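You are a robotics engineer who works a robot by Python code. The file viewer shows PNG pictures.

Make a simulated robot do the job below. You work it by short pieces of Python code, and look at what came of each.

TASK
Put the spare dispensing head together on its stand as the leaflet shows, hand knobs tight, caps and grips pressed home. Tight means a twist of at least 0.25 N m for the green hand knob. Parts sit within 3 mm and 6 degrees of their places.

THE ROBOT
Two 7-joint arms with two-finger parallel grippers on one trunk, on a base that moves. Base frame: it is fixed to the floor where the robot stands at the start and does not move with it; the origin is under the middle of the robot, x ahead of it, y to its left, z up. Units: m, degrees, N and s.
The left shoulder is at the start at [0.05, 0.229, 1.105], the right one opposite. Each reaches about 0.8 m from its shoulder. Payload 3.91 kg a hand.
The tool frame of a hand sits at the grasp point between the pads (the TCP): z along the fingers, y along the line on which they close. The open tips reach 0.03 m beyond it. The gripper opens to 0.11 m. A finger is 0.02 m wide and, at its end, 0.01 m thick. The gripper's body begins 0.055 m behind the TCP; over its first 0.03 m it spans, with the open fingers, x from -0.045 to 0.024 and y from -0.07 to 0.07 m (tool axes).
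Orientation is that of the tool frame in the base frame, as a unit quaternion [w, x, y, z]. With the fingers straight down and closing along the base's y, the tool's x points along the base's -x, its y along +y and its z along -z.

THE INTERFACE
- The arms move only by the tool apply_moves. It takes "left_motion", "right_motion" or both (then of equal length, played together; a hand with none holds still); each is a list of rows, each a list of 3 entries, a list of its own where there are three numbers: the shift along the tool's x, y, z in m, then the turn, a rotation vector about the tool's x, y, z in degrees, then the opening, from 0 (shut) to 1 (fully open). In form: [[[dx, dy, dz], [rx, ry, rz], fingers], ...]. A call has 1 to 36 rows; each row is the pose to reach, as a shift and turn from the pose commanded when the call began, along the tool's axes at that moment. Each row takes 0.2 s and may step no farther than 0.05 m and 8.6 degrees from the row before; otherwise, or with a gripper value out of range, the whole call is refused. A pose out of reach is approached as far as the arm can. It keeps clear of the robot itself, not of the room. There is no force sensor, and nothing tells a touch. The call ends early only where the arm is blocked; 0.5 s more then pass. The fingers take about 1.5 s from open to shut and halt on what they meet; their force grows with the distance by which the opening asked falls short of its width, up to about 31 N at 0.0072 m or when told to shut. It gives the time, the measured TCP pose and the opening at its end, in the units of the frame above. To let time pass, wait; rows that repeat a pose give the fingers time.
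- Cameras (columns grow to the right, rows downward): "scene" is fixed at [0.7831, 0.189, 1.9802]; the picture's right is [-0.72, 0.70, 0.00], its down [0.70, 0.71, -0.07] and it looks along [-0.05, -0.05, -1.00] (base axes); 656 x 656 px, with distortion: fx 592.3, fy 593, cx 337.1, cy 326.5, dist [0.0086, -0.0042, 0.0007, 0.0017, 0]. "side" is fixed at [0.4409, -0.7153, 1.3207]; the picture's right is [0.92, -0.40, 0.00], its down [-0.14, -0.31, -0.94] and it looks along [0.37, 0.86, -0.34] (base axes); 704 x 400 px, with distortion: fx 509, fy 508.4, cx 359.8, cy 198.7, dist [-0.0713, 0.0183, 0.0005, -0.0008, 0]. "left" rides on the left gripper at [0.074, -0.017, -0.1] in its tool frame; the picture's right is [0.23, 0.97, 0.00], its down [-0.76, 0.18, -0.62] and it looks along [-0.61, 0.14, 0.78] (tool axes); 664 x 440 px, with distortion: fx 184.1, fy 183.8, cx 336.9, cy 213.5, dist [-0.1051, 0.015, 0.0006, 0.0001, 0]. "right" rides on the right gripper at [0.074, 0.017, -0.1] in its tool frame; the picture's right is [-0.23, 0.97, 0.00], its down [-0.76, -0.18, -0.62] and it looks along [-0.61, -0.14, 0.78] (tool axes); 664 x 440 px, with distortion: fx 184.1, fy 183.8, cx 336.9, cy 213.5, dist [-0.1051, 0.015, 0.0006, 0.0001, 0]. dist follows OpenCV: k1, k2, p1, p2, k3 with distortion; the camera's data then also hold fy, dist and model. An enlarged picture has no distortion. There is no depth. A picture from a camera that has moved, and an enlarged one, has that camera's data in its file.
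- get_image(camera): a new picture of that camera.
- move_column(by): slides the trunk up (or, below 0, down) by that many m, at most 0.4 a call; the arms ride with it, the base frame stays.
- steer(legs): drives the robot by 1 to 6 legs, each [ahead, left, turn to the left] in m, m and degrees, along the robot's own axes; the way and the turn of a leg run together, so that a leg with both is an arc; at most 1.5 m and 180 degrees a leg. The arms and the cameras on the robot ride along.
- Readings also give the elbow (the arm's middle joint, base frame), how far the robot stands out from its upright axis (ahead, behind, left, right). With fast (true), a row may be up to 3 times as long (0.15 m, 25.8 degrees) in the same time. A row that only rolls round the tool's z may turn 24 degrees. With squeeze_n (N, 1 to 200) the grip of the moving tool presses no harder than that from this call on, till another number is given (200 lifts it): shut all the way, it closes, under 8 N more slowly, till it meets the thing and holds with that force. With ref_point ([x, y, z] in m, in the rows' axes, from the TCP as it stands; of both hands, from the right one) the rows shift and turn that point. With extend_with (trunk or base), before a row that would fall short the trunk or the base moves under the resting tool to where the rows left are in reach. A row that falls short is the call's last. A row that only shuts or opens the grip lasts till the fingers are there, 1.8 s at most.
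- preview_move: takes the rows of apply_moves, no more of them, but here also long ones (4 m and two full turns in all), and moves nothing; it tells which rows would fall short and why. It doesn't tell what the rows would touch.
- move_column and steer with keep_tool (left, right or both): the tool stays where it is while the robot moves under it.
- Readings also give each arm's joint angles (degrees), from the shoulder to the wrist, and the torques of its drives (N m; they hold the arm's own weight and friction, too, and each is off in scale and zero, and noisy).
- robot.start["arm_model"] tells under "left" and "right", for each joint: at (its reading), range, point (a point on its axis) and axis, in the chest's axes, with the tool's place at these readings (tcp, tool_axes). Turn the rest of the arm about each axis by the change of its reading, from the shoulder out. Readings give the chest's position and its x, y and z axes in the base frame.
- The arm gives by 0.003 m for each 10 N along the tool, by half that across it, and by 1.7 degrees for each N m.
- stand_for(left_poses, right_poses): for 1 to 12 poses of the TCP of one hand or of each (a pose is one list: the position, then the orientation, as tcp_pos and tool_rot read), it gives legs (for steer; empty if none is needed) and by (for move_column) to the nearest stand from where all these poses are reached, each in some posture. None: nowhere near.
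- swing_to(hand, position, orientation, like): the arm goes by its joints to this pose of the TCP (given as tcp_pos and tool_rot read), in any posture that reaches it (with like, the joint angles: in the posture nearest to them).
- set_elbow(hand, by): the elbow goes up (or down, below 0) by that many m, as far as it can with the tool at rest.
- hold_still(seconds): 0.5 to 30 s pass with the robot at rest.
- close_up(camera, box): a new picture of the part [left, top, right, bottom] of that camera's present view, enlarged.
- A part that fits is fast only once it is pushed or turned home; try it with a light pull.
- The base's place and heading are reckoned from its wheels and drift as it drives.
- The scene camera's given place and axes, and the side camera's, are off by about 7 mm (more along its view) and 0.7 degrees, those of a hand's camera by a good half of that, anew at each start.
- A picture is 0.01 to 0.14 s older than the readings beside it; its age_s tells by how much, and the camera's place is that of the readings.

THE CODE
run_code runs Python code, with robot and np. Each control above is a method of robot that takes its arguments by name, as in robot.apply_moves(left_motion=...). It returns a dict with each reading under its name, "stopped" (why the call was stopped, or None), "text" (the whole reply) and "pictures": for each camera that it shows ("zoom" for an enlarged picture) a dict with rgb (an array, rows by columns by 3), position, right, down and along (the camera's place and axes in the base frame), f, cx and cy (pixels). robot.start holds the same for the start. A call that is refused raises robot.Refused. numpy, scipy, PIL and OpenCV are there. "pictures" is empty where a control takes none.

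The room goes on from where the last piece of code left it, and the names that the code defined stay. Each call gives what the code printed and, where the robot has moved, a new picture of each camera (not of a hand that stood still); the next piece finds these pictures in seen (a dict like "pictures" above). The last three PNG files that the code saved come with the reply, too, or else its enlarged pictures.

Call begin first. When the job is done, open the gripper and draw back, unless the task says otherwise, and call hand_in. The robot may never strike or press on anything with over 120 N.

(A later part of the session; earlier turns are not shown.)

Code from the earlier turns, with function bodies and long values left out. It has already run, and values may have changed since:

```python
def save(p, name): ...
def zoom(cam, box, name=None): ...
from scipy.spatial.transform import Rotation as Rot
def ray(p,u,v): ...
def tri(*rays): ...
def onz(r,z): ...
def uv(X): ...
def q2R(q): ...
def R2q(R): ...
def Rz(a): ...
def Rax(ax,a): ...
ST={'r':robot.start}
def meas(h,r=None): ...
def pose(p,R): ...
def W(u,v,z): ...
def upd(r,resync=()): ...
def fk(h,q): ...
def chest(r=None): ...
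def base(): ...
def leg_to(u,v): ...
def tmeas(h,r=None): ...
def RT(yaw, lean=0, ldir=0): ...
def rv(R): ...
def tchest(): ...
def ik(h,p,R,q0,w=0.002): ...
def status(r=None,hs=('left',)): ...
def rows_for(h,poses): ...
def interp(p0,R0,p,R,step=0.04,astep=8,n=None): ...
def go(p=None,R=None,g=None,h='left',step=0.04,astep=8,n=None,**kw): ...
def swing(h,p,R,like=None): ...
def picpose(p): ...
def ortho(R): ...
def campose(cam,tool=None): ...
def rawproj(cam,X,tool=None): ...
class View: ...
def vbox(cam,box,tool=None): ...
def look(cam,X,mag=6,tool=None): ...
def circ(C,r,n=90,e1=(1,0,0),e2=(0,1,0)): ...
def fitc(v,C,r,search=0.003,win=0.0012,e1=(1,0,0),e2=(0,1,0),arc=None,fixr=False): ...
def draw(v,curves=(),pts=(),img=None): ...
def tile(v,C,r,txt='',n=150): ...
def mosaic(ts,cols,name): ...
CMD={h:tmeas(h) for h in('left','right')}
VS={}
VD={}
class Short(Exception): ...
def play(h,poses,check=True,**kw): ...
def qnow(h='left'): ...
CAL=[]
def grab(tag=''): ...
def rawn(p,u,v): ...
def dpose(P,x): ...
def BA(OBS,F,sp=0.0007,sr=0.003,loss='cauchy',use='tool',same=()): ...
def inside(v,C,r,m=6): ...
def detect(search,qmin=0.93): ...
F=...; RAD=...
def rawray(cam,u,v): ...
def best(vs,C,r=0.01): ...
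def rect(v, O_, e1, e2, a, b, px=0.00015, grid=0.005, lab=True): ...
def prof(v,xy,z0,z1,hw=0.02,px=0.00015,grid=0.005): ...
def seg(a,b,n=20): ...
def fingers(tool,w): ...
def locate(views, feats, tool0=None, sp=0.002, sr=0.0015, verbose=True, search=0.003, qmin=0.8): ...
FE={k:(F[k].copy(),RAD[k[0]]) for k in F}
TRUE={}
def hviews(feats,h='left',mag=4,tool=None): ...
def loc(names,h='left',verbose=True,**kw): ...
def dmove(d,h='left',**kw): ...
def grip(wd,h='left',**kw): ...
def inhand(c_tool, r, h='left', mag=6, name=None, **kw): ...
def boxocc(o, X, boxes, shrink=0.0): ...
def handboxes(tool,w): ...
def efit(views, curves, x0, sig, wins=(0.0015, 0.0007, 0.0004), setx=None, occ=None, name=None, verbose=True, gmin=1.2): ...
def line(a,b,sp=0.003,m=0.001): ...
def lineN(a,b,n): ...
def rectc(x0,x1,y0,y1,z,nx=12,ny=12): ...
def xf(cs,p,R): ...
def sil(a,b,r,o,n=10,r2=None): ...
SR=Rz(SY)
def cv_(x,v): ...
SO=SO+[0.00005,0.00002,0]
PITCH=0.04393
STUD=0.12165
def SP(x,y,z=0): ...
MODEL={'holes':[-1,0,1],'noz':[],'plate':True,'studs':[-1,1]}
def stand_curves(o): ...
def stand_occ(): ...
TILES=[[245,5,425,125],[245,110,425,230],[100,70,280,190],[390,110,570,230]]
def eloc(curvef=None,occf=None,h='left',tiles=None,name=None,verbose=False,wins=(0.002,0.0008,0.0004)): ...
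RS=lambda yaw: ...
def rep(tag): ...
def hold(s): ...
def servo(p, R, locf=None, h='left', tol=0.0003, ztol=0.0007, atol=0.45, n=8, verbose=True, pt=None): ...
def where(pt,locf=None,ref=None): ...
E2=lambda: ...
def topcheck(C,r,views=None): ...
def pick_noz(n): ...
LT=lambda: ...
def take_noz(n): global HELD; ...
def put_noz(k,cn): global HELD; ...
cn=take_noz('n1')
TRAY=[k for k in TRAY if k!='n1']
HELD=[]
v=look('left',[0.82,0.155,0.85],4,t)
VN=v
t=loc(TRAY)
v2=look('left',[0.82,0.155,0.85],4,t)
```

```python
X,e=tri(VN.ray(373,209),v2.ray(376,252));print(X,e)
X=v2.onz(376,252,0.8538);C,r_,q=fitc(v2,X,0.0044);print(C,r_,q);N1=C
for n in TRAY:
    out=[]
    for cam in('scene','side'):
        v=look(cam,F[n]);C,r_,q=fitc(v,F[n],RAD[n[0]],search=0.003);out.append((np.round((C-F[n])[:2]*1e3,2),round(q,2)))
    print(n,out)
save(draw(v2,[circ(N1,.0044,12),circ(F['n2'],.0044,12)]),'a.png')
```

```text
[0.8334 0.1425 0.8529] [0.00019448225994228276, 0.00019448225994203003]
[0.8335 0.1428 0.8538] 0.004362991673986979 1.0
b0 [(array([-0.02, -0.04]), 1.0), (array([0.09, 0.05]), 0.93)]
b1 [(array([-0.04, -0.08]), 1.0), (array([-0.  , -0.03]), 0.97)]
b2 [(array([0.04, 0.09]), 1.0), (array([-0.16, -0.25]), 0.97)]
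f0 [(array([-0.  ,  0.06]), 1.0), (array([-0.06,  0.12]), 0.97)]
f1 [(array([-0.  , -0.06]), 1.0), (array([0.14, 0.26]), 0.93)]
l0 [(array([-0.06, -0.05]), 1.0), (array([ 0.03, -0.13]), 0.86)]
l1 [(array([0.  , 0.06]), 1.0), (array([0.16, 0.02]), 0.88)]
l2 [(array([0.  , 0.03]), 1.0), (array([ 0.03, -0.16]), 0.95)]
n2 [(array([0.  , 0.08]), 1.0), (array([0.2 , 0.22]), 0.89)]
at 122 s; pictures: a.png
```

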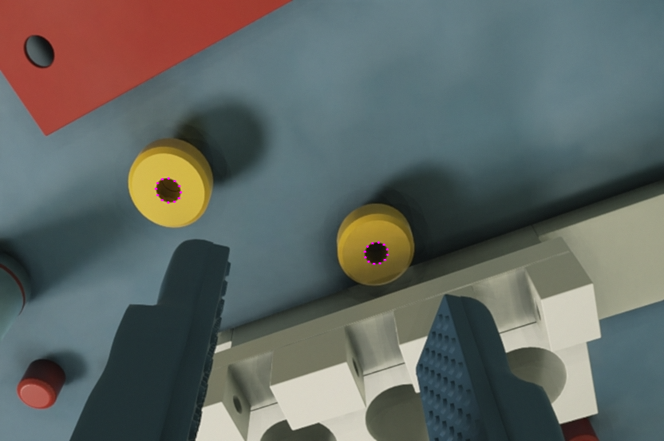

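```python
BO=np.r_[F['b1'][:2],0.8256];BY=-90+np.degrees(np.arctan2(F['f1'][1]-F['f0'][1],F['f1'][0]-F['f0'][0]));BR=Rz(BY);print(BY)
bl=lambda X:np.round((X-BO)@BR*1e3,1)
v=VD[1]
for n,px,z in [('top back near',(302,186),.8956),('top back far',(570,100),.8956),('top front near',(231,153),.8956),('ovh near',(202,141),.8956),('foot c1',(91,340),.8377),('foot c2',(697,186),.8377),('foot c3',(625,158),.8377),('foot/body',(241,289),.8377)]:
    print(n,bl(v.onz(*px,z)))
def onplane(r,P0,n):
    o,d=r;return o+d*((P0-o)@n)/(d@n)
yb=((v.onz(302,186,.8956)-BO)@BR)[1]
for n,px in [('lug top front',(196,88)),('lug top back',(224,100)),('lug bot back',(227,151)),('ovh bottom',(203,167)),('ovh bottom2',(232,180)),('hole',(211,120))]:
    print(n,bl(onplane(v.ray(*px),BO+BR@[0,yb,0],BR[:,1])))
save(rect(VS[3],BO+[0,0,0.092],BR[:,1],-BR[:,0],(-.08,.08),(-.03,.06),0.0002),'a.png')
save(rect(VD[1],BO+BR@[0,yb,0],BR[:,0],[0,0,1],(-.055,.03),(.05,.10),0.00012),'b.png')
```

```text
-90.7011650552573
top back near [ 24.4 -67.3  70. ]
top back far [23.3 68.  70. ]
top front near [-24.8 -66.7  70. ]
ovh near [-44.3 -67.4  70. ]
foot c1 [ -22.7 -137.3   12.1]
foot c2 [ 24.  137.2  12.1]
foot c3 [-23.9 137.1  12.1]
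foot/body [-22.9 -68.1  12.1]
lug top front [-45.6 -67.3  92.2]
lug top back [-25.9 -67.3  92.3]
lug bot back [-26.6 -67.3  70.5]
ovh bottom [-45.2 -67.3  58.5]
ovh bottom2 [-24.6 -67.3  58.7]
hole [-36.5 -67.3  81. ]
at 122 s; pictures: a.png, b.png
```

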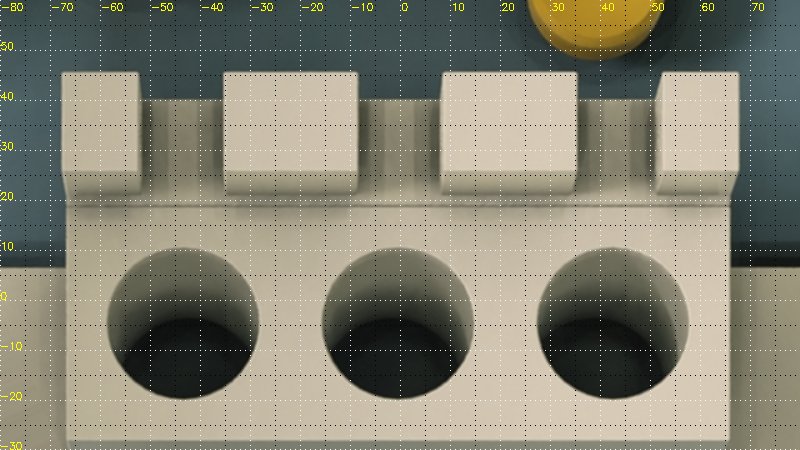

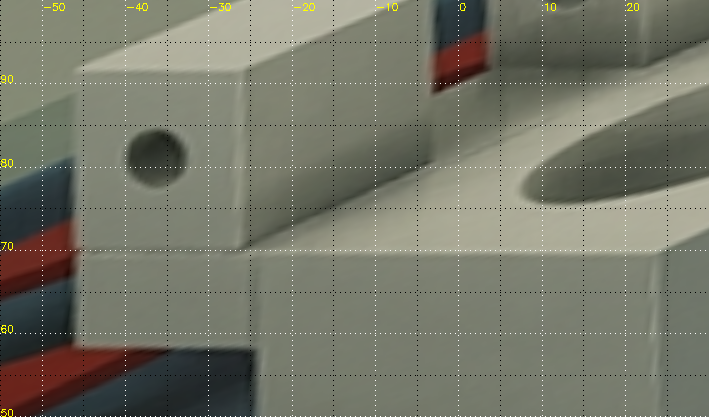

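```python
def see(C,r,t=None,search=0.003,h='left',mag=5,qmin=0.8,**kw):
    v=look(h,C,mag,t or TRUE[h]);C2,r2,q=fitc(v,C,r,search=search,**kw);ST['sv']=v
    print(' see',np.round((C2-C)*1e3,2),'r',round(r2*1e3,2),'q',round(q,2))
    if q<qmin or abs(r2-r)>0.0006:
        save(draw(v,[circ(C2,r2,24)]),'miss.png');raise RuntimeError('part not seen')
    return C2
go([0.79,0.19,1.0],RT(90));n='n2'
go([F[n][0],F[n][1],0.92],step=0.02);LT();see(F[n],.0044)
go([F[n][0],F[n][1],0.874],step=0.012)
tg=servo([F[n][0],F[n][1],0.874],RT(90),LT,tol=0.0006);C=see(F[n],.0044)
w=grip(0,squeeze_n=22);print(w);assert w>0.025
c0=tg[1].T@(C-tg[0]);print(c0)
dmove([0,0,0.04],step=0.01);dmove([0,0,0.09],step=0.03)
C,v=inhand(c0,0.00445,name='a.png');TRAY.remove(n);HELD=[([0,0,.034],[.015,.015,.015])]
cn=C+[0,0,0.0278]
assert np.linalg.norm(C[:2])<0.0015
put_noz(0,cn)
```

```text
see [-0.08  0.03  0.  ] r 4.43 q 1.0
 servo 0.57 -> left [-0.54 -0.16  0.08] [-0.07 -0.09 -0.03]
 see [-0.04  0.01  0.  ] r 4.45 q 1.0
0.028
[0.0002 0.0005 0.0201]
inhand [ 0.09  0.15 20.06] 4.44 1.0
WARN loc {'n': 123, 'inl': 0.926829268292683, 'sd': array([0.0001, 0.0001, 0.0001, 0.0011, 0.0013, 0.0004])} [ 0.0023 -0.0002  0.0001 -0.0009  0.0001  0.0032]
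 servo 1.96 0.63 0.43 0.81 0.82 0.72 0.48 0.50 0.52 -> left [0.11 0.5  0.12] [-0.11 -0.16  0.15]
 at [-0.31 -0.27 -2.66] true-cmd [0.08 0.54 0.25] tilt [ 0.09  0.25 -0.12] tq [11.77, 4.45, 4.76, -1.94]
 at [-0.2  -0.44 -8.91] true-cmd [ 0.19  0.37 -0.  ] tilt [ 0.13  0.16 -0.16] tq [11.92, 4.51, 4.74, -2.17]
 at [ -0.43  -0.41 -13.07] true-cmd [-0.04  0.4   0.84] tilt [ 0.04  0.25 -0.18] tq [12.29, 4.4, 4.58, -1.79]
 at [ -0.4    0.15 -14.98] true-cmd [-0.02  0.96  2.16] tilt [ 0.04  0.09 -0.23] tq [9.85, 4.21, 3.51, -1.24]
top at [-0.51  0.45 12.06] miss 0.03
at 146 s; pictures: scene, left, side, a.png
```

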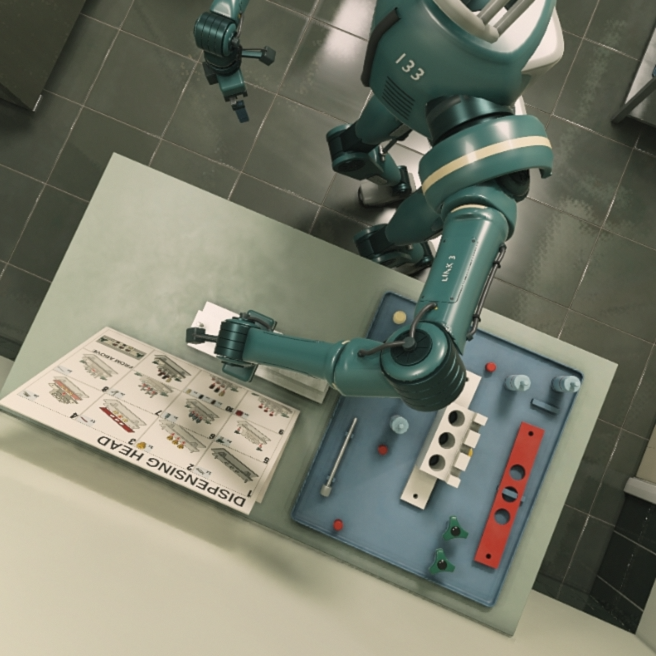

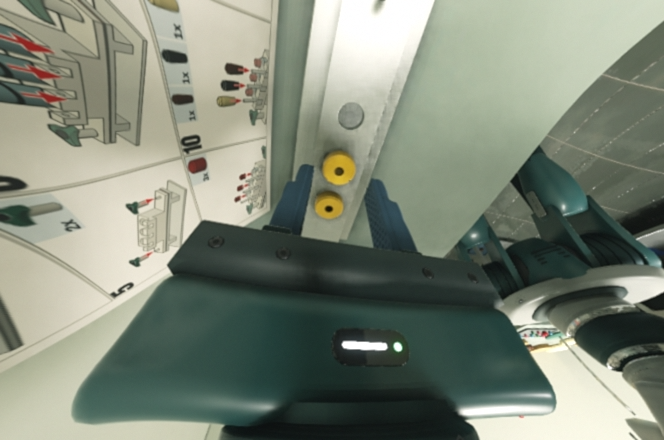

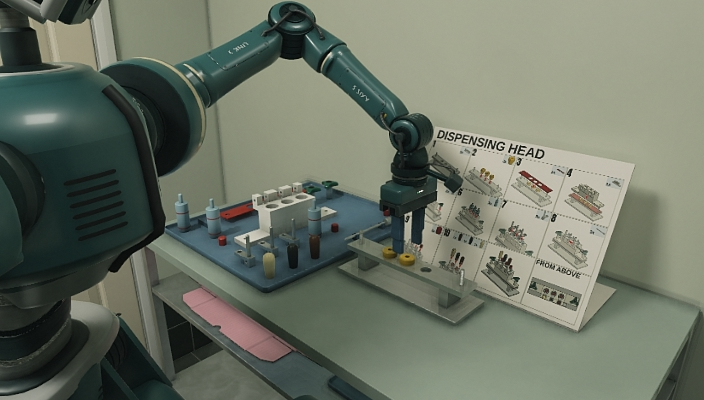

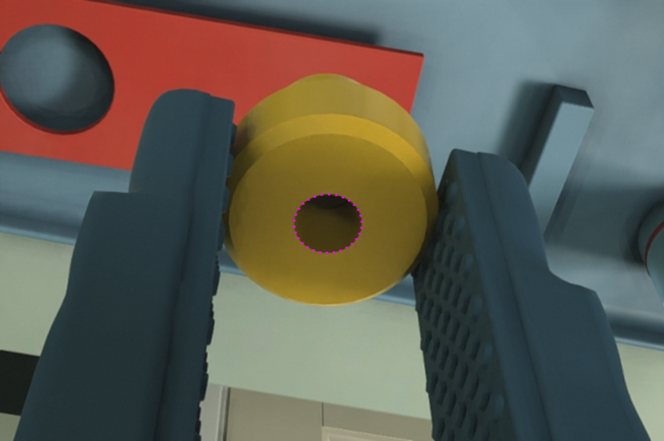

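```python
FE['n1']=(N1.copy(),0.0044);LN=lambda:loc(TRAY+['n1'],verbose=False)
go([0.82,-0.25,1.02]);go([0.85,0.05,1.03],RT(150));go([0.835,0.20,1.0],RT(270))
RL=RT(270,22,-90);pt=np.array([0,0,.023]);G=np.array([N1[0],N1[1],0.848])
go(G+[0,0.04,0.05]-RL@pt,RL,step=0.02);LT();see(N1,.0044)
go(G+[0,0.035,0]-RL@pt,step=0.012);servo(G+[0,0.035,0],RL,LN,pt=pt,tol=0.001)
dmove([0,-0.025,0],step=0.01);t=servo(G+[0,0.010,0],RL,LN,pt=pt,tol=0.0007);status()
see(N1,.0044);save(ST['sv'].img,'a.png');save(look('side',G+[0,0,.06],5).img,'b.png')
```

```text
see [-0.01  0.09  0.  ] r 4.41 q 1.0
 servo 2.13 0.74 -> left [ 0.48 -0.55 -0.13] [-0.16 -0.16  0.09]
 servo 0.82 1.01 0.73 0.48 -> left [-0.03 -0.48  0.47] [-0.31 -0.16  0.12]
left t 157.9 p [0.8335 0.1636 0.8684] err mm [0.1 1.3 0.2] deg [ 0.36  0.2  -0.21] w 0.0441 
   q [43.1, 116.5, -103.7, 82.2, -20.2, 48.2, 63.2] tq [-0.29, 10.66, 3.07, -2.57, 0.24, 0.2, 0.11] chz 1.1747 elb [0.63 0.2  1.26]
 see [ 0.04 -0.02  0.  ] r 4.43 q 1.0
at 158 s; pictures: scene, left, side, a.png, b.png
```

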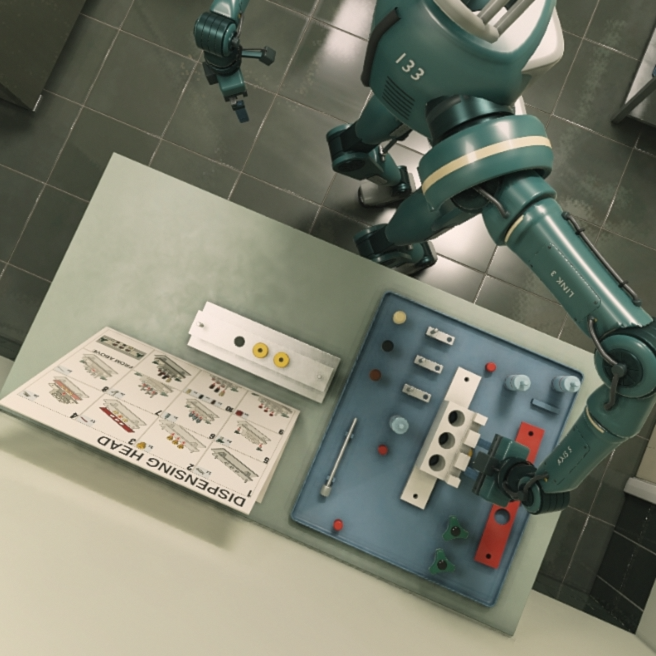

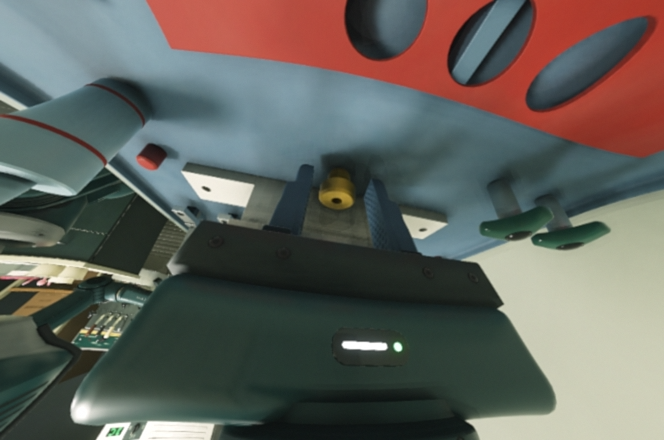

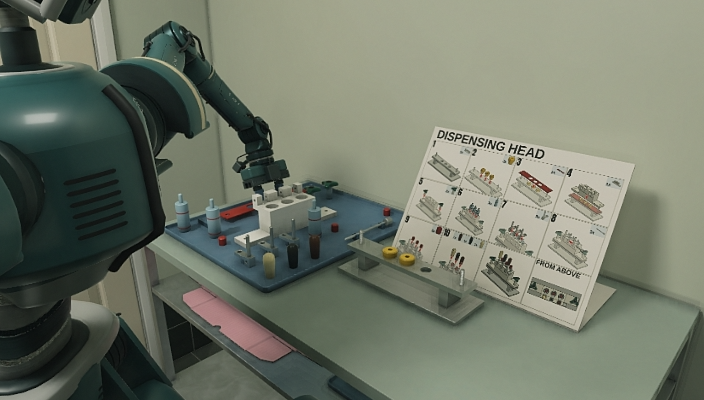

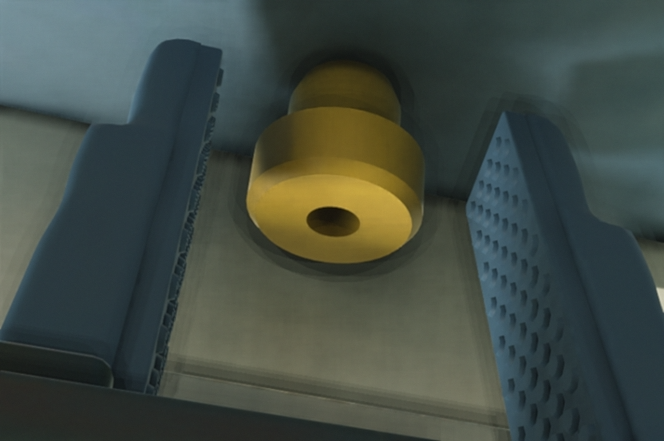

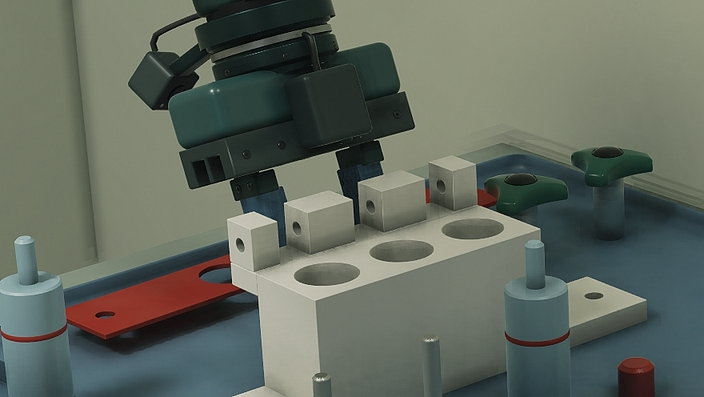

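```python
dmove([0,-0.008,0],step=0.004);t=LN();print(t[0]+t[1]@pt-G);see(N1,.0044)
w=grip(0,squeeze_n=20);print(w);assert w>0.025
dmove([0,0.001,0.004]);dmove([0,0.045,0],step=0.01);dmove([0,0,-0.0042],step=0.002)
grip(0.046)
p,R=CMD['left'];go(p-R[:,2]*0.05,step=0.012)
go([N1[0],N1[1]+0.046,0.97],RT(200),step=0.02);go(R=RT(180))
LT();N1b=see(N1+[0,0.046,0],.0044,search=0.005);print(N1b)
```

```text
[-0.0002  0.002  -0.0003]
 see [ 0.05 -0.04  0.  ] r 4.44 q 1.0
0.0281
 see [-0.17 -0.85  0.  ] r 4.38 q 1.0
[0.8333 0.1879 0.8538]
at 168 s; pictures: scene, left, side, 591_zoom.png, 592_zoom.png, 593_zoom.png
```

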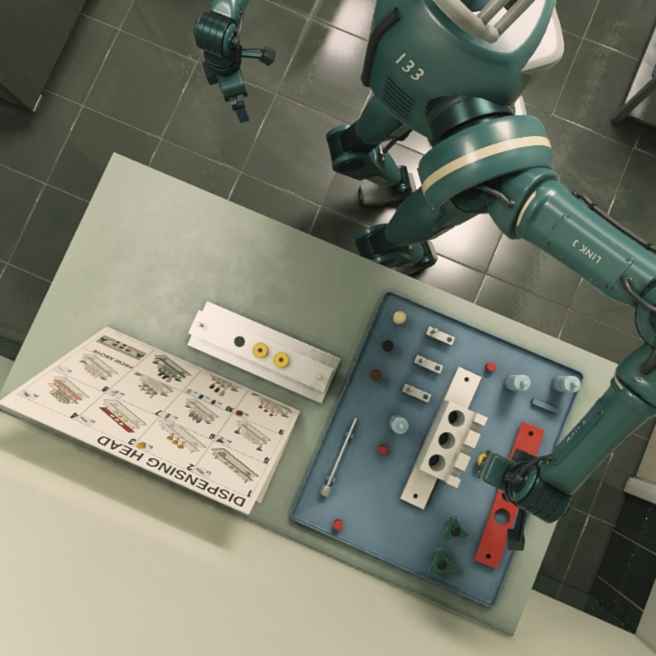

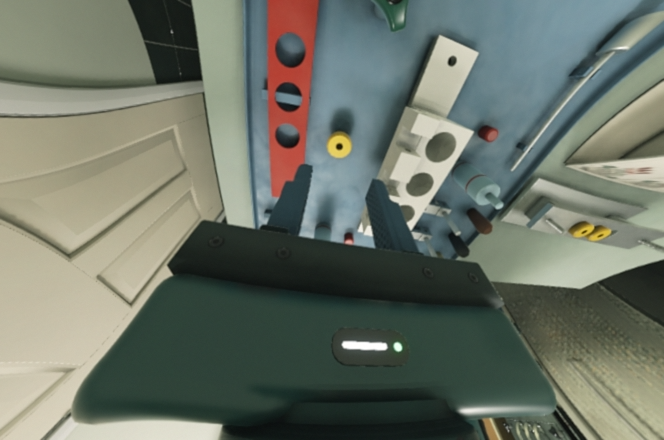

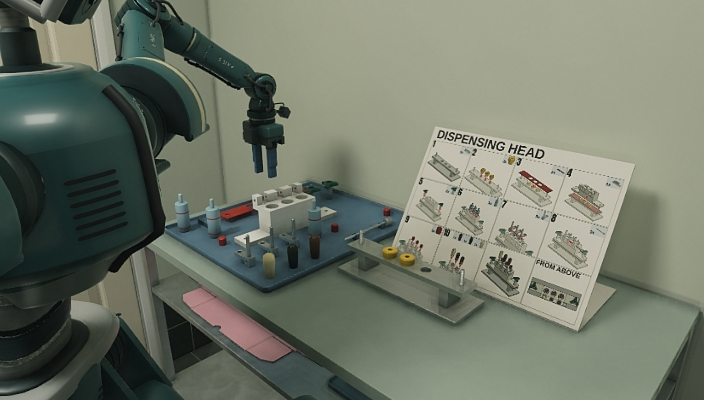

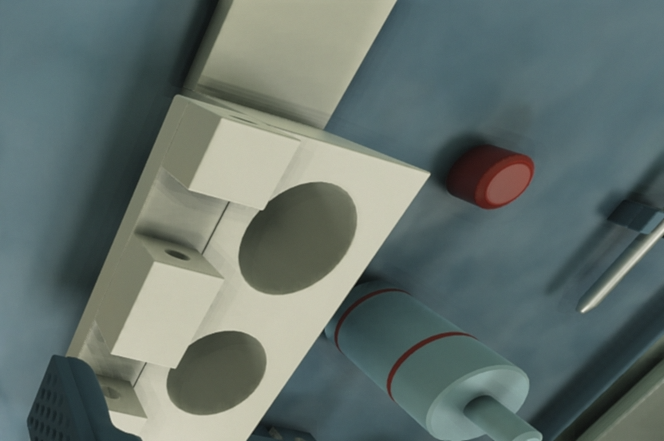

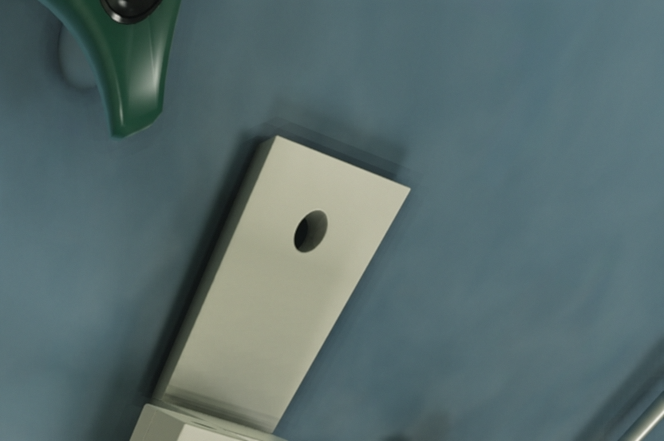

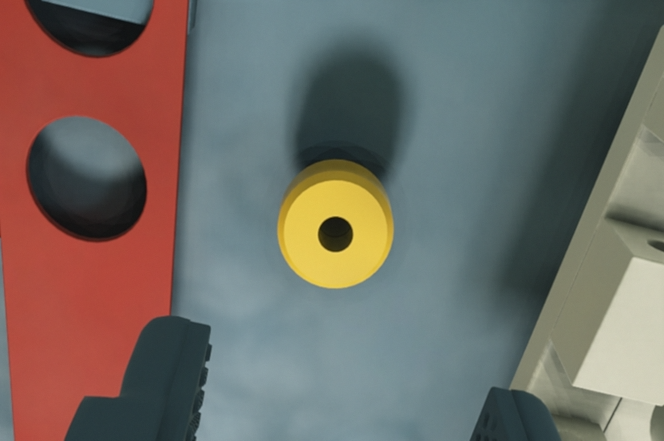

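```python
FE['n1']=(N1b.copy(),0.0044)
go([N1b[0],N1b[1],0.97],RT(90));go([N1b[0],N1b[1],0.92],step=0.02);LT();see(N1b,.0044)
go([N1b[0],N1b[1],0.874],step=0.012)
tg=servo([N1b[0],N1b[1],0.874],RT(90),LN,tol=0.0007);C=see(N1b,.0044)
w=grip(0,squeeze_n=22);print(w);assert w>0.025
c0=tg[1].T@(C-tg[0]);print(c0)
dmove([0,0,0.04],step=0.01);dmove([0,0,0.09],step=0.03)
C,v=inhand(c0,0.00445);HELD=[([0,0,.034],[.015,.015,.015])]
cn=C+[0,0,0.0278]
assert np.linalg.norm(C[:2])<0.0015
put_noz(-1,cn)
save(look('side',SP(0,0,0.01),4).img,'a.png')
```

```text
see [-0.06  0.18  0.  ] r 4.42 q 1.0
 servo 1.01 0.46 0.52 -> left [ 0.21 -0.47  0.48] [ 0.23 -0.13  0.07]
 see [-0.03  0.02  0.  ] r 4.4 q 1.0
0.028
[ 0.0004 -0.0002  0.0197]
inhand [ 0.31  0.02 19.73] 4.41 1.0
 servo 1.01 0.32 0.27 -> left [ 0.17 -0.22 -0.12] [ 0.13 -0.23  0.24]
 at [-0.08  0.03 -2.84] true-cmd [0.4 0.7 0.8] tilt [-0.14  0.23 -0.23] tq [11.78, 4.68, 5.82, 2.08]
WARN loc {'n': 85, 'inl': 0.8235294117647058, 'sd': array([0.0001, 0.    , 0.0001, 0.0009, 0.0013, 0.0005])} [ 0.0003  0.0021 -0.0003 -0.0015 -0.0006 -0.0005]
 at [ 0.25  0.05 -8.96] true-cmd [0.73 0.72 0.68] tilt [-0.12  0.22 -0.21] tq [12.22, 3.55, 6.05, 1.73]
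 at [  0.32  -0.65 -13.85] true-cmd [0.8  0.03 0.79] tilt [-0.11  0.23 -0.22] tq [12.07, 4.37, 6.02, 2.18]
 at [  0.39  -0.66 -13.84] true-cmd [0.88 0.02 3.25] tilt [-0.19  0.17 -0.23] tq [10.79, 3.48, 5.02, 1.37]
top at [  0.24 -43.75  12.06] miss 0.12
at 188 s; pictures: scene, left, side, a.png
```

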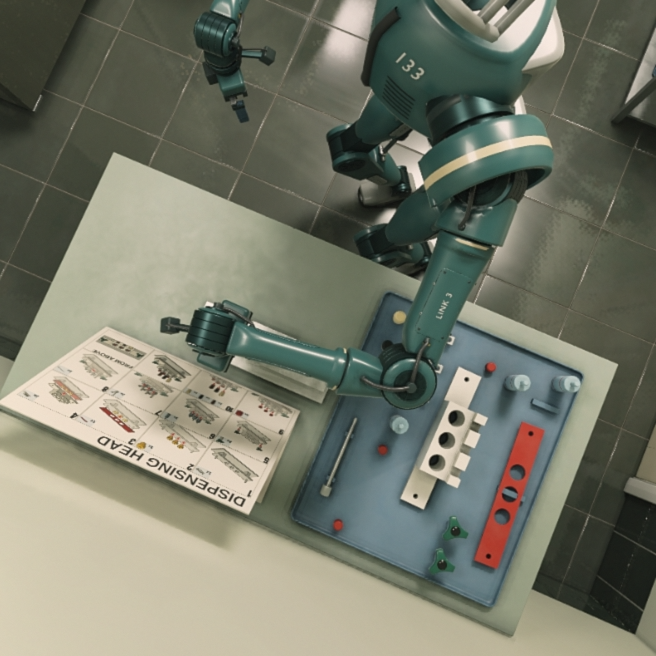

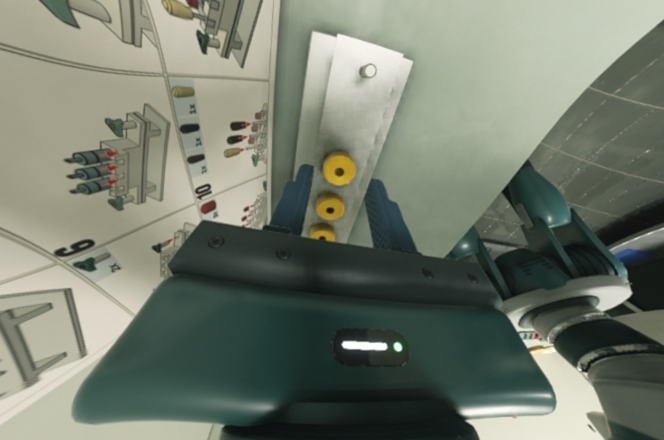

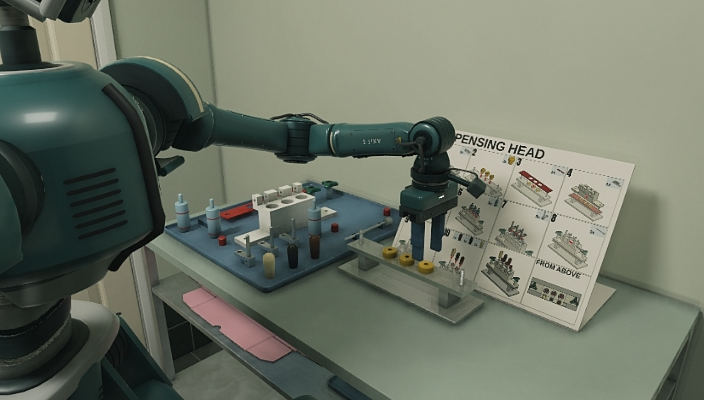

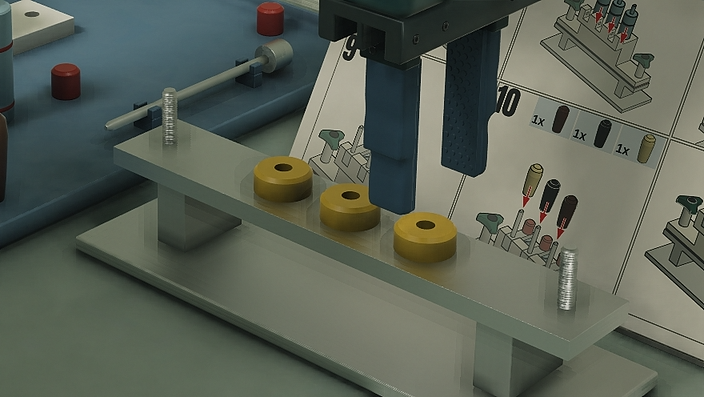

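```python
dmove([0,0,0.08]);r=robot.set_elbow(hand='left',by=0.15);ST['r']=r;status()
go([0.85,0.0,1.03],RT(120));go([0.87,0.2,1.0],RT(180));go([0.90,0.25,0.99],RT(180));t=LT();status()
vh=[vbox('left',b,t) for b in TILES[:2]]
vsn=[VS[4],VS[8],VS[2]]
g0=tri(rawray('scene',531,431),rawray('side',228.5,213.7));print(g0)
save(vh[0].img,'a.png');save(vh[1].img,'b.png')
```

```text
left t 190.6 p [ 0.8165 -0.331   1.0165] err mm [-0.2 -0.6  0.7] deg [-0.13  0.19 -0.18] w 0.0441 
   q [122.8, 50.6, -131.2, 92.2, -69.7, 75.3, -7.8] tq [12.19, -2.63, 6.14, -1.85, -0.14, 0.01, 0.14] chz 1.173 elb [ 0.75 -0.04  1.27]
left t 195.6 p [0.8988 0.251  0.9879] err mm [-1.2  1.  -2.1] deg [-0.34  0.07 -0.01] w 0.0441 
   q [94.9, 117.8, -89.7, 67.1, -93.8, 93.5, -0.7] tq [-2.05, -1.47, 6.11, 0.65, -0.12, -0.14, 0.14] chz 1.1722 elb [0.6  0.23 1.16]
(array([0.7479, 0.2431, 0.8449]), [0.002739116110013701, 0.0027391161100137223])
at 196 s; pictures: scene, left, side, a.png, b.png
```

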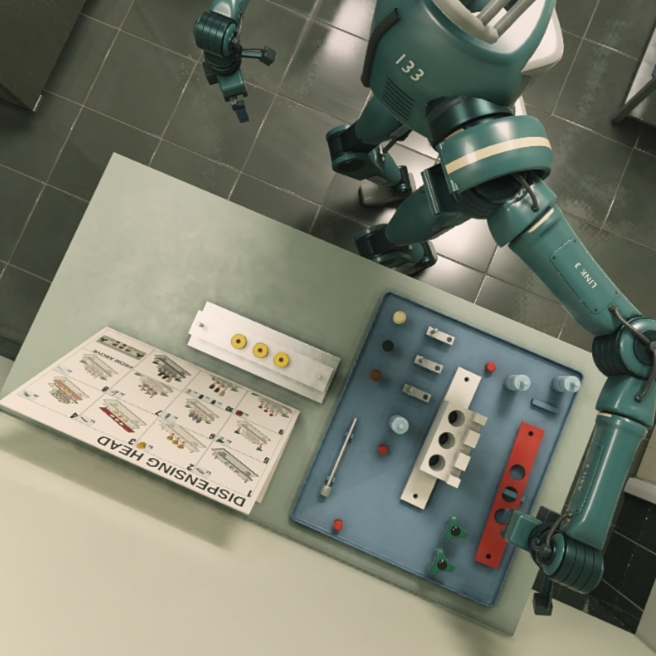

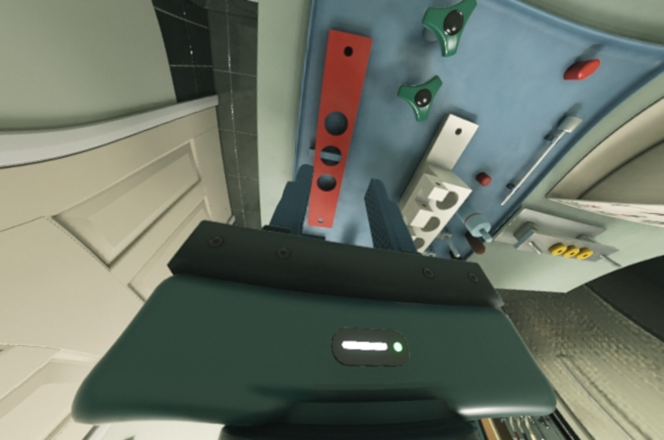

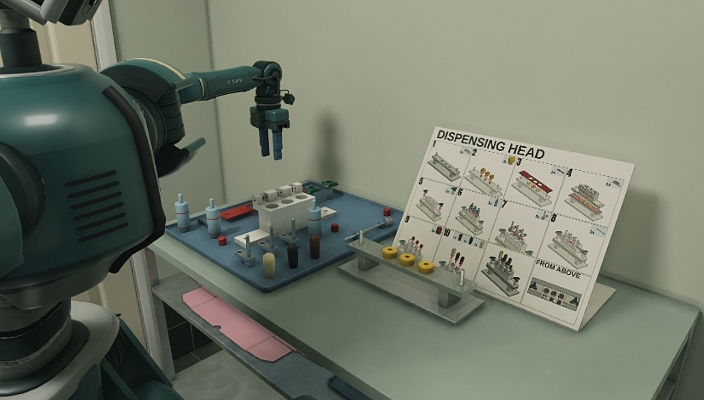

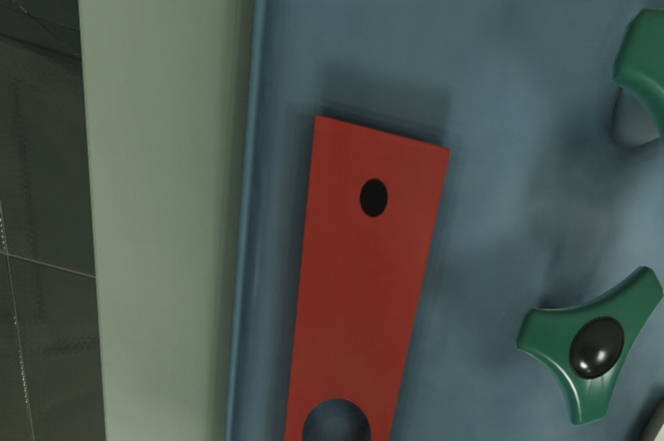

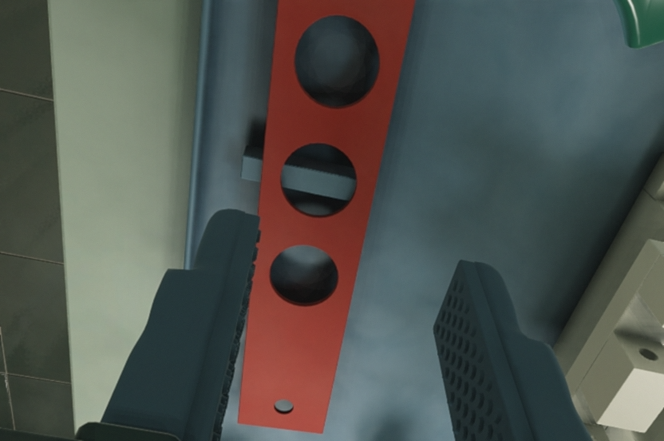

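```python
vsn=[vbox('scene',[470,405,580,515]),vbox('scene',[440,470,550,580])];vsd=[vbox('side',[205,180,322,247])]
a=tri(rawray('scene',531,431),vh[1].ray(284,407));b=tri(rawray('scene',489,556),vh[0].ray(373,197));print(a,b)
GO=(a[0]+b[0])/2;d=b[0]-a[0];GY=-90+np.degrees(np.arctan2(d[1],d[0]));print(GO,GY,np.linalg.norm(d))
def gasket_local(hw=.024,hl=.1375,rb=.016,rs=.005):
    cs=rectc(-hw,hw,-hl,hl,0,12,70)
    for k in(-1,0,1): cs.append(circ((0,k*PITCH,0),rb,48))
    for k in(-1,1): cs.append(circ((0,k*STUD,0),rs,24))
    return cs
def gpose(x): return GO+x[:3],Rot.from_rotvec(x[3:6]).as_matrix()@Rz(GY)
blockbox=[(BO+BR@[-.011,0,.046],BR,[.036,.069,.047])]
x=efit(vsn+vsd+vh,lambda x,v:xf(gasket_local(*x[6:]),*gpose(x)),[0,0,0,0,0,0,.024,.1375,.016,.005],[.002]*3+[.02]*3+[.002]*4,wins=(.003,.0015,.0007,.0004),occ=lambda x,v:blockbox+(handboxes(v.tool,.044) if v.cam=='left' else []),name='a.png')
GP=gpose(x);GD=x[6:];print(GP,GD)
c=GP[0]+GP[1]@[0,-GD[1],0]
save(rect(vsd[0],c,GP[1][:,0],[0,0,1],(-.04,.04),(-.02,.012),0.0001),'b.png')
```

```text
(array([0.7456, 0.2469, 0.8364]), [0.0007264272736739268, 0.0007264272736738697]) (array([0.9922, 0.2619, 0.8426]), [0.00031380954112605566, 0.0003138095411257082])
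[0.8689 0.2544 0.8395] -86.52208375761568 0.24716662663334904
efit n 956 inl 0.85 x [  2.65   0.01   1.43   4.77   0.45  -2.27  22.84 137.54  15.24   4.89] sd [0.01 0.01 0.02 0.71 0.23 0.1  0.01 0.02 0.01 0.01]
(array([0.8716, 0.2544, 0.8409]), array([[ 0.0584,  0.9983,  0.0004],
       [-0.9983,  0.0584, -0.0048],
       [-0.0048, -0.0002,  1.    ]])) [0.0228 0.1375 0.0152 0.0049]
at 196 s; pictures: a.png, b.png
```

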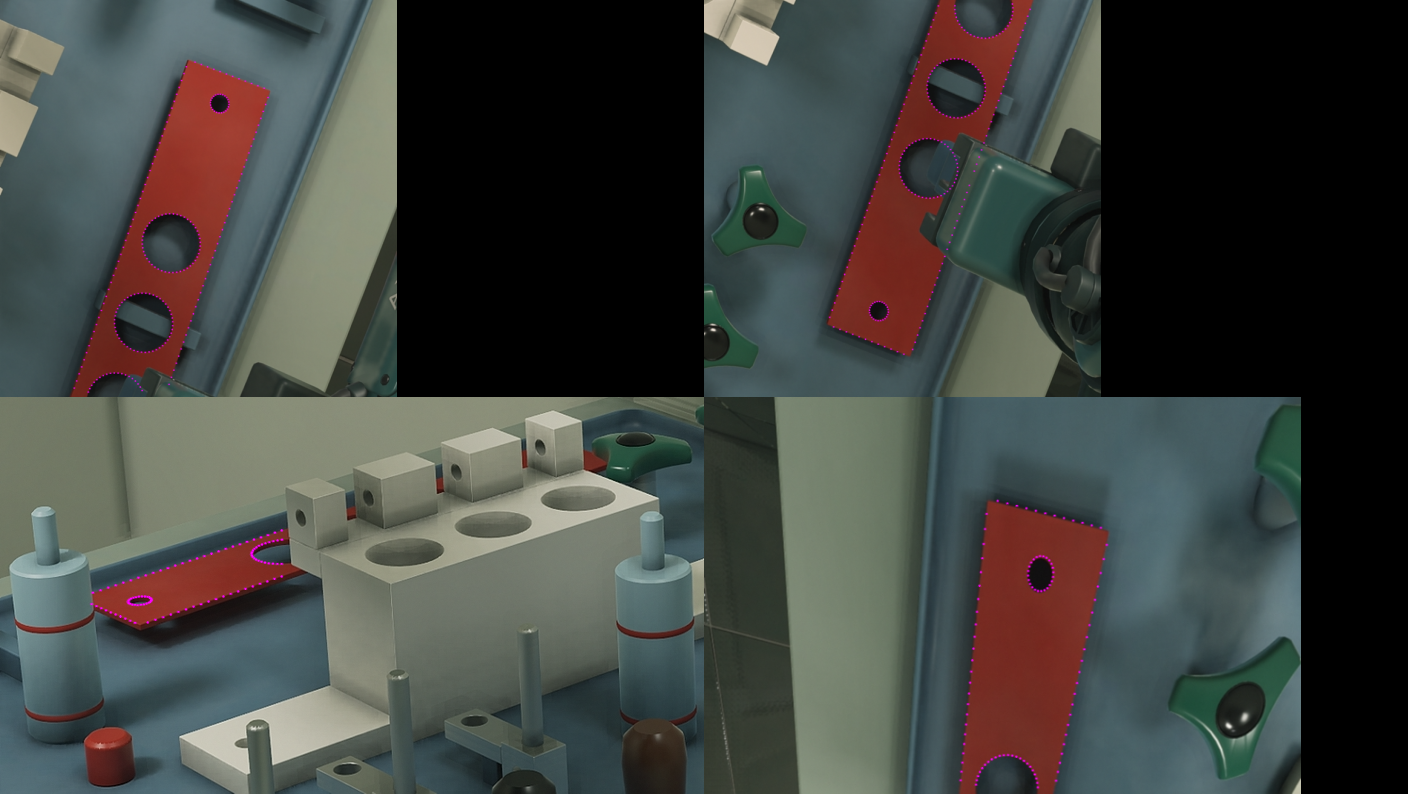

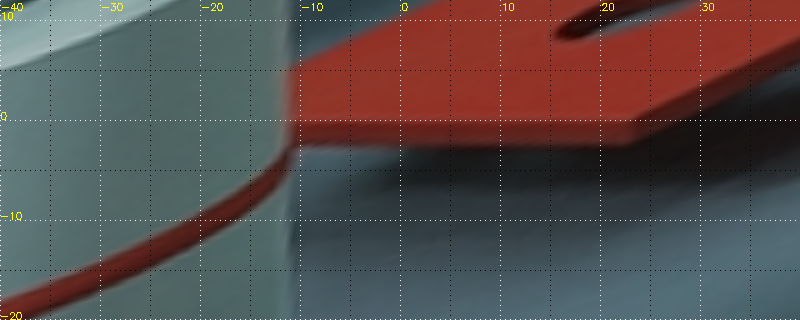

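```python
TOPBOX=(SP(0,0,-0.0055),SR,[.0245,.140,.006])
views=[v for i in(8,9,10,11,12,13,15) for v in CAL[i]['views']]+[VS['standL'],VS['standR']]
x=efit(views,lambda x,v:xf(rectc(x[0]-x[2],x[0]+x[2],x[1]-x[3],x[1]+x[3],x[4],24,70),SO,SR),[0,0,.0463,.1433,-.0443],[.001,.001,.002,.002,.003],wins=(.002,.001,.0005,.0004),occ=lambda x,v:[TOPBOX]+(handboxes(v.tool,0.11) if v.cam=='left' else []),name='a.png')
BASEP=x
def gasket_curves(o): return xf(gasket_local(*GD),*GP)
LG=lambda:eloc(gasket_curves,lambda:[],tiles=TILES[:2])
gy=np.degrees(np.arctan2(GP[1][1,1],GP[1][0,1]));RG=RT(180+gy)
TG=GP[0]+GP[1]@[0,0.021,0];TG[2]=0.8644
go([TG[0],TG[1],0.92],RG,g=0.058/0.11,step=0.02);servo([TG[0],TG[1],0.92],RG,LG,tol=0.001)
print(TRUE['left'][0]-tmeas('left')[0],ST['efit'])
go(CMD['left'][0]-[0,0,0.04],step=0.012);servo(TG+[0,0,0.0156],RG,LG,tol=0.0006);status()
save(ST['vs'][1].img,'b.png')
```

```text
efit n 1753 inl 0.59 x [  0.29   0.49  47.65 144.32 -45.68] sd [0.   0.01 0.   0.02 0.02]
 servo 0.92 -> left [0.15 0.9  0.23] [-0.06 -0.22  0.23]
[-0.0009 -0.0013  0.0003] {'n': 306, 'inl': 0.9183006535947712, 'sd': array([0.    , 0.0001, 0.    , 0.0012, 0.0005, 0.0002])}
WARN loc {'n': 230, 'inl': 0.9347826086956522, 'sd': array([0.    , 0.    , 0.    , 0.0012, 0.0007, 0.0002])} [-0.0002 -0.0024  0.001   0.0001  0.0024  0.0007]
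 servo 1.88 0.70 0.64 0.24 -> left [ 0.23 -0.06 -0.21] [-0.04 -0.24  0.23]
left t 199.5 p [0.8934 0.2557 0.8807] err mm [ 0.7 -1.5  0.7] deg [ 0.02  0.11 -0.31] w 0.058 
   q [100.7, 117.2, -112.1, 63.8, -88.8, 76.8, 0.6] tq [-1.89, -2.03, 5.58, -0.04, -0.04, -0.1, 0.05] chz 1.1697 elb [0.6  0.22 1.14]
at 200 s; pictures: scene, left, side, a.png, b.png
```

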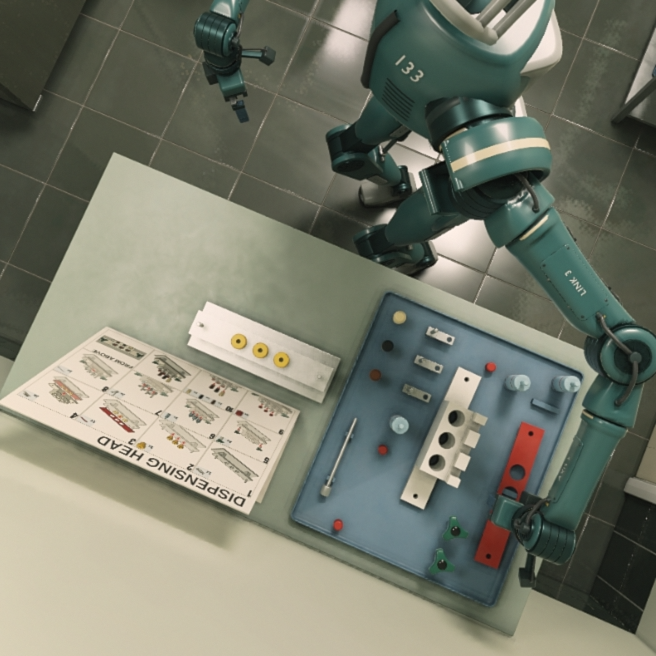

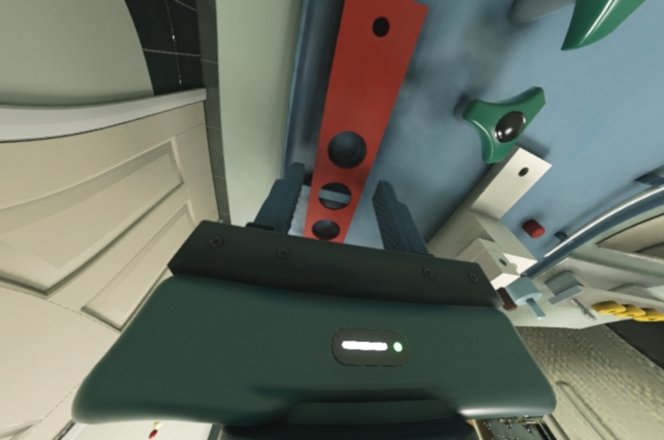

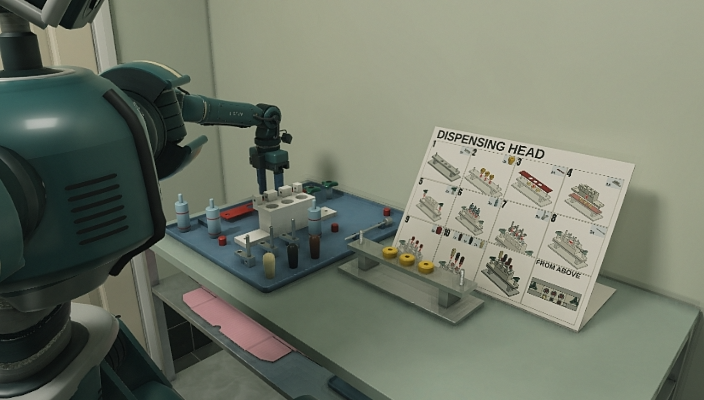

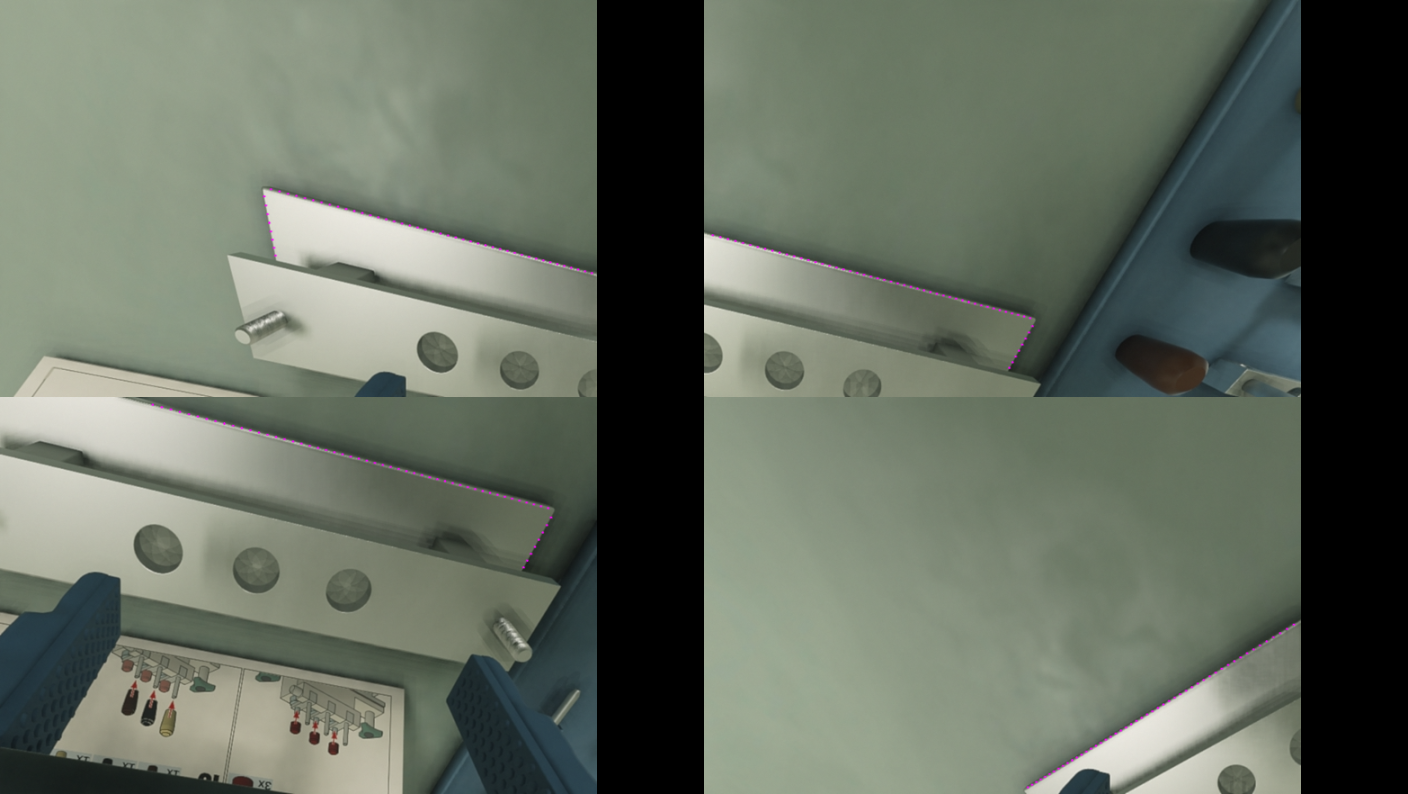

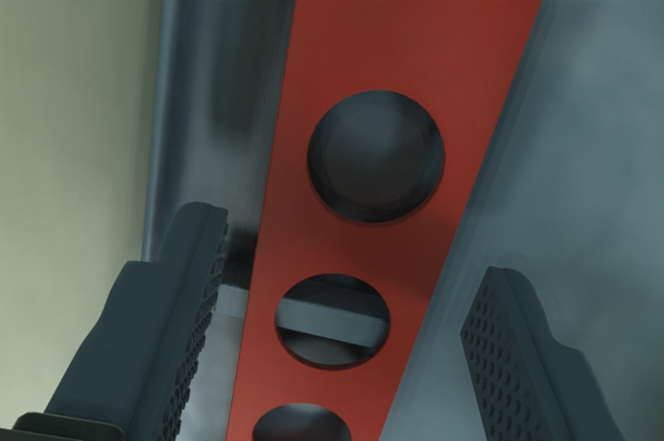

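```python
OFFS={'left':np.array([-0.0003,-0.001,0.0002]),'right':np.zeros(3)}
def tguess(h='left'):
    p,R=tmeas(h);return p+OFFS[h],R
def eloc(curvef=None,occf=None,h='left',tiles=None,name=None,verbose=False,wins=(0.002,0.0008,0.0004)):
    curvef=curvef or stand_curves;occf=occf or stand_occ
    t0=tguess(h);vs=[vbox(h,b,t0) for b in (tiles or TILES)];w=ST['r'][h+'_gripper_width'];ST['vs']=vs
    cs=curvef(campose(h,t0)[0])
    B=handboxes(t0,w)+[(t0[0]+t0[1]@np.array(c),t0[1],hf) for c,hf in (HELD if h=='left' else [])]+occf()
    def setx(x):
        t=dpose(t0,x)
        for v in vs:v.tool=t
    x=efit(vs,lambda x,v:cs,np.zeros(6),[.0007]*3+[.0013]*3,wins=wins,setx=setx,occ=lambda x,v:B,name=name,verbose=verbose)
    setx(x);TRUE[h]=dpose(t0,x)
    if ST['efit']['inl']<0.55 or np.abs(x[:3]).max()>0.0025: print('WARN loc',ST['efit'],x)
    else: OFFS[h]=OFFS[h]+0.25*x[:3]
    return TRUE[h]
dmove([0,0,-0.0156],step=0.006);tg=servo(TG,RG,LG,tol=0.0005)
w=grip(0,squeeze_n=15);print(w);assert w>0.04
GH=(tg[1].T@(GP[0]-tg[0]),tg[1].T@GP[1]);print(GH)
dmove([0,0,0.02],step=0.005);dmove([-0.01,0,0.11],step=0.02)
I3=(np.zeros(3),np.eye(3))
def inhand_fit(local,H,name=None,tiles=None,sig=[.002]*3+[.02]*3,wins=(.002,.001,.0005,.0004),occ=None,h='left'):
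    vs=[vbox(h,b,I3) for b in (tiles or TILES[:2])];w=ST['r'][h+'_gripper_width'];B=handboxes(I3,w)
    def cf(x,v):
        p,R=dpose(H,x);return xf(local((v.pose()[0]-H[0])@H[1]),p,R)
    x=efit(vs,cf,np.zeros(6),sig,wins=wins,occ=lambda x,v:B+(occ(*dpose(H,x)) if occ else []),name=name)
    return dpose(H,x)
GH=inhand_fit(lambda o:gasket_local(*GD),GH,'a.png');print(GH)
save(look('side',CMD['left'][0],3).img,'b.png')
```

```text
servo 0.43 -> left [ 0.04  0.43 -0.2 ] [ 0.06 -0.12  0.22]
0.0456
(array([-0.0209, -0.0004,  0.0237]), array([[ 0.0038,  1.    , -0.002 ],
       [ 1.    , -0.0038,  0.0057],
       [ 0.0057, -0.0021, -1.    ]]))
efit n 182 inl 0.64 x [-0.26  0.53  2.4  -0.37 21.57  5.11] sd [0.02 0.03 0.04 3.8  0.9  0.37]
(array([-0.0211,  0.0002,  0.0261]), array([[-0.0012,  0.9997, -0.0236],
       [ 1.    ,  0.0013,  0.0052],
       [ 0.0053, -0.0236, -0.9997]]))
at 205 s; pictures: scene, left, side, a.png, b.png
```

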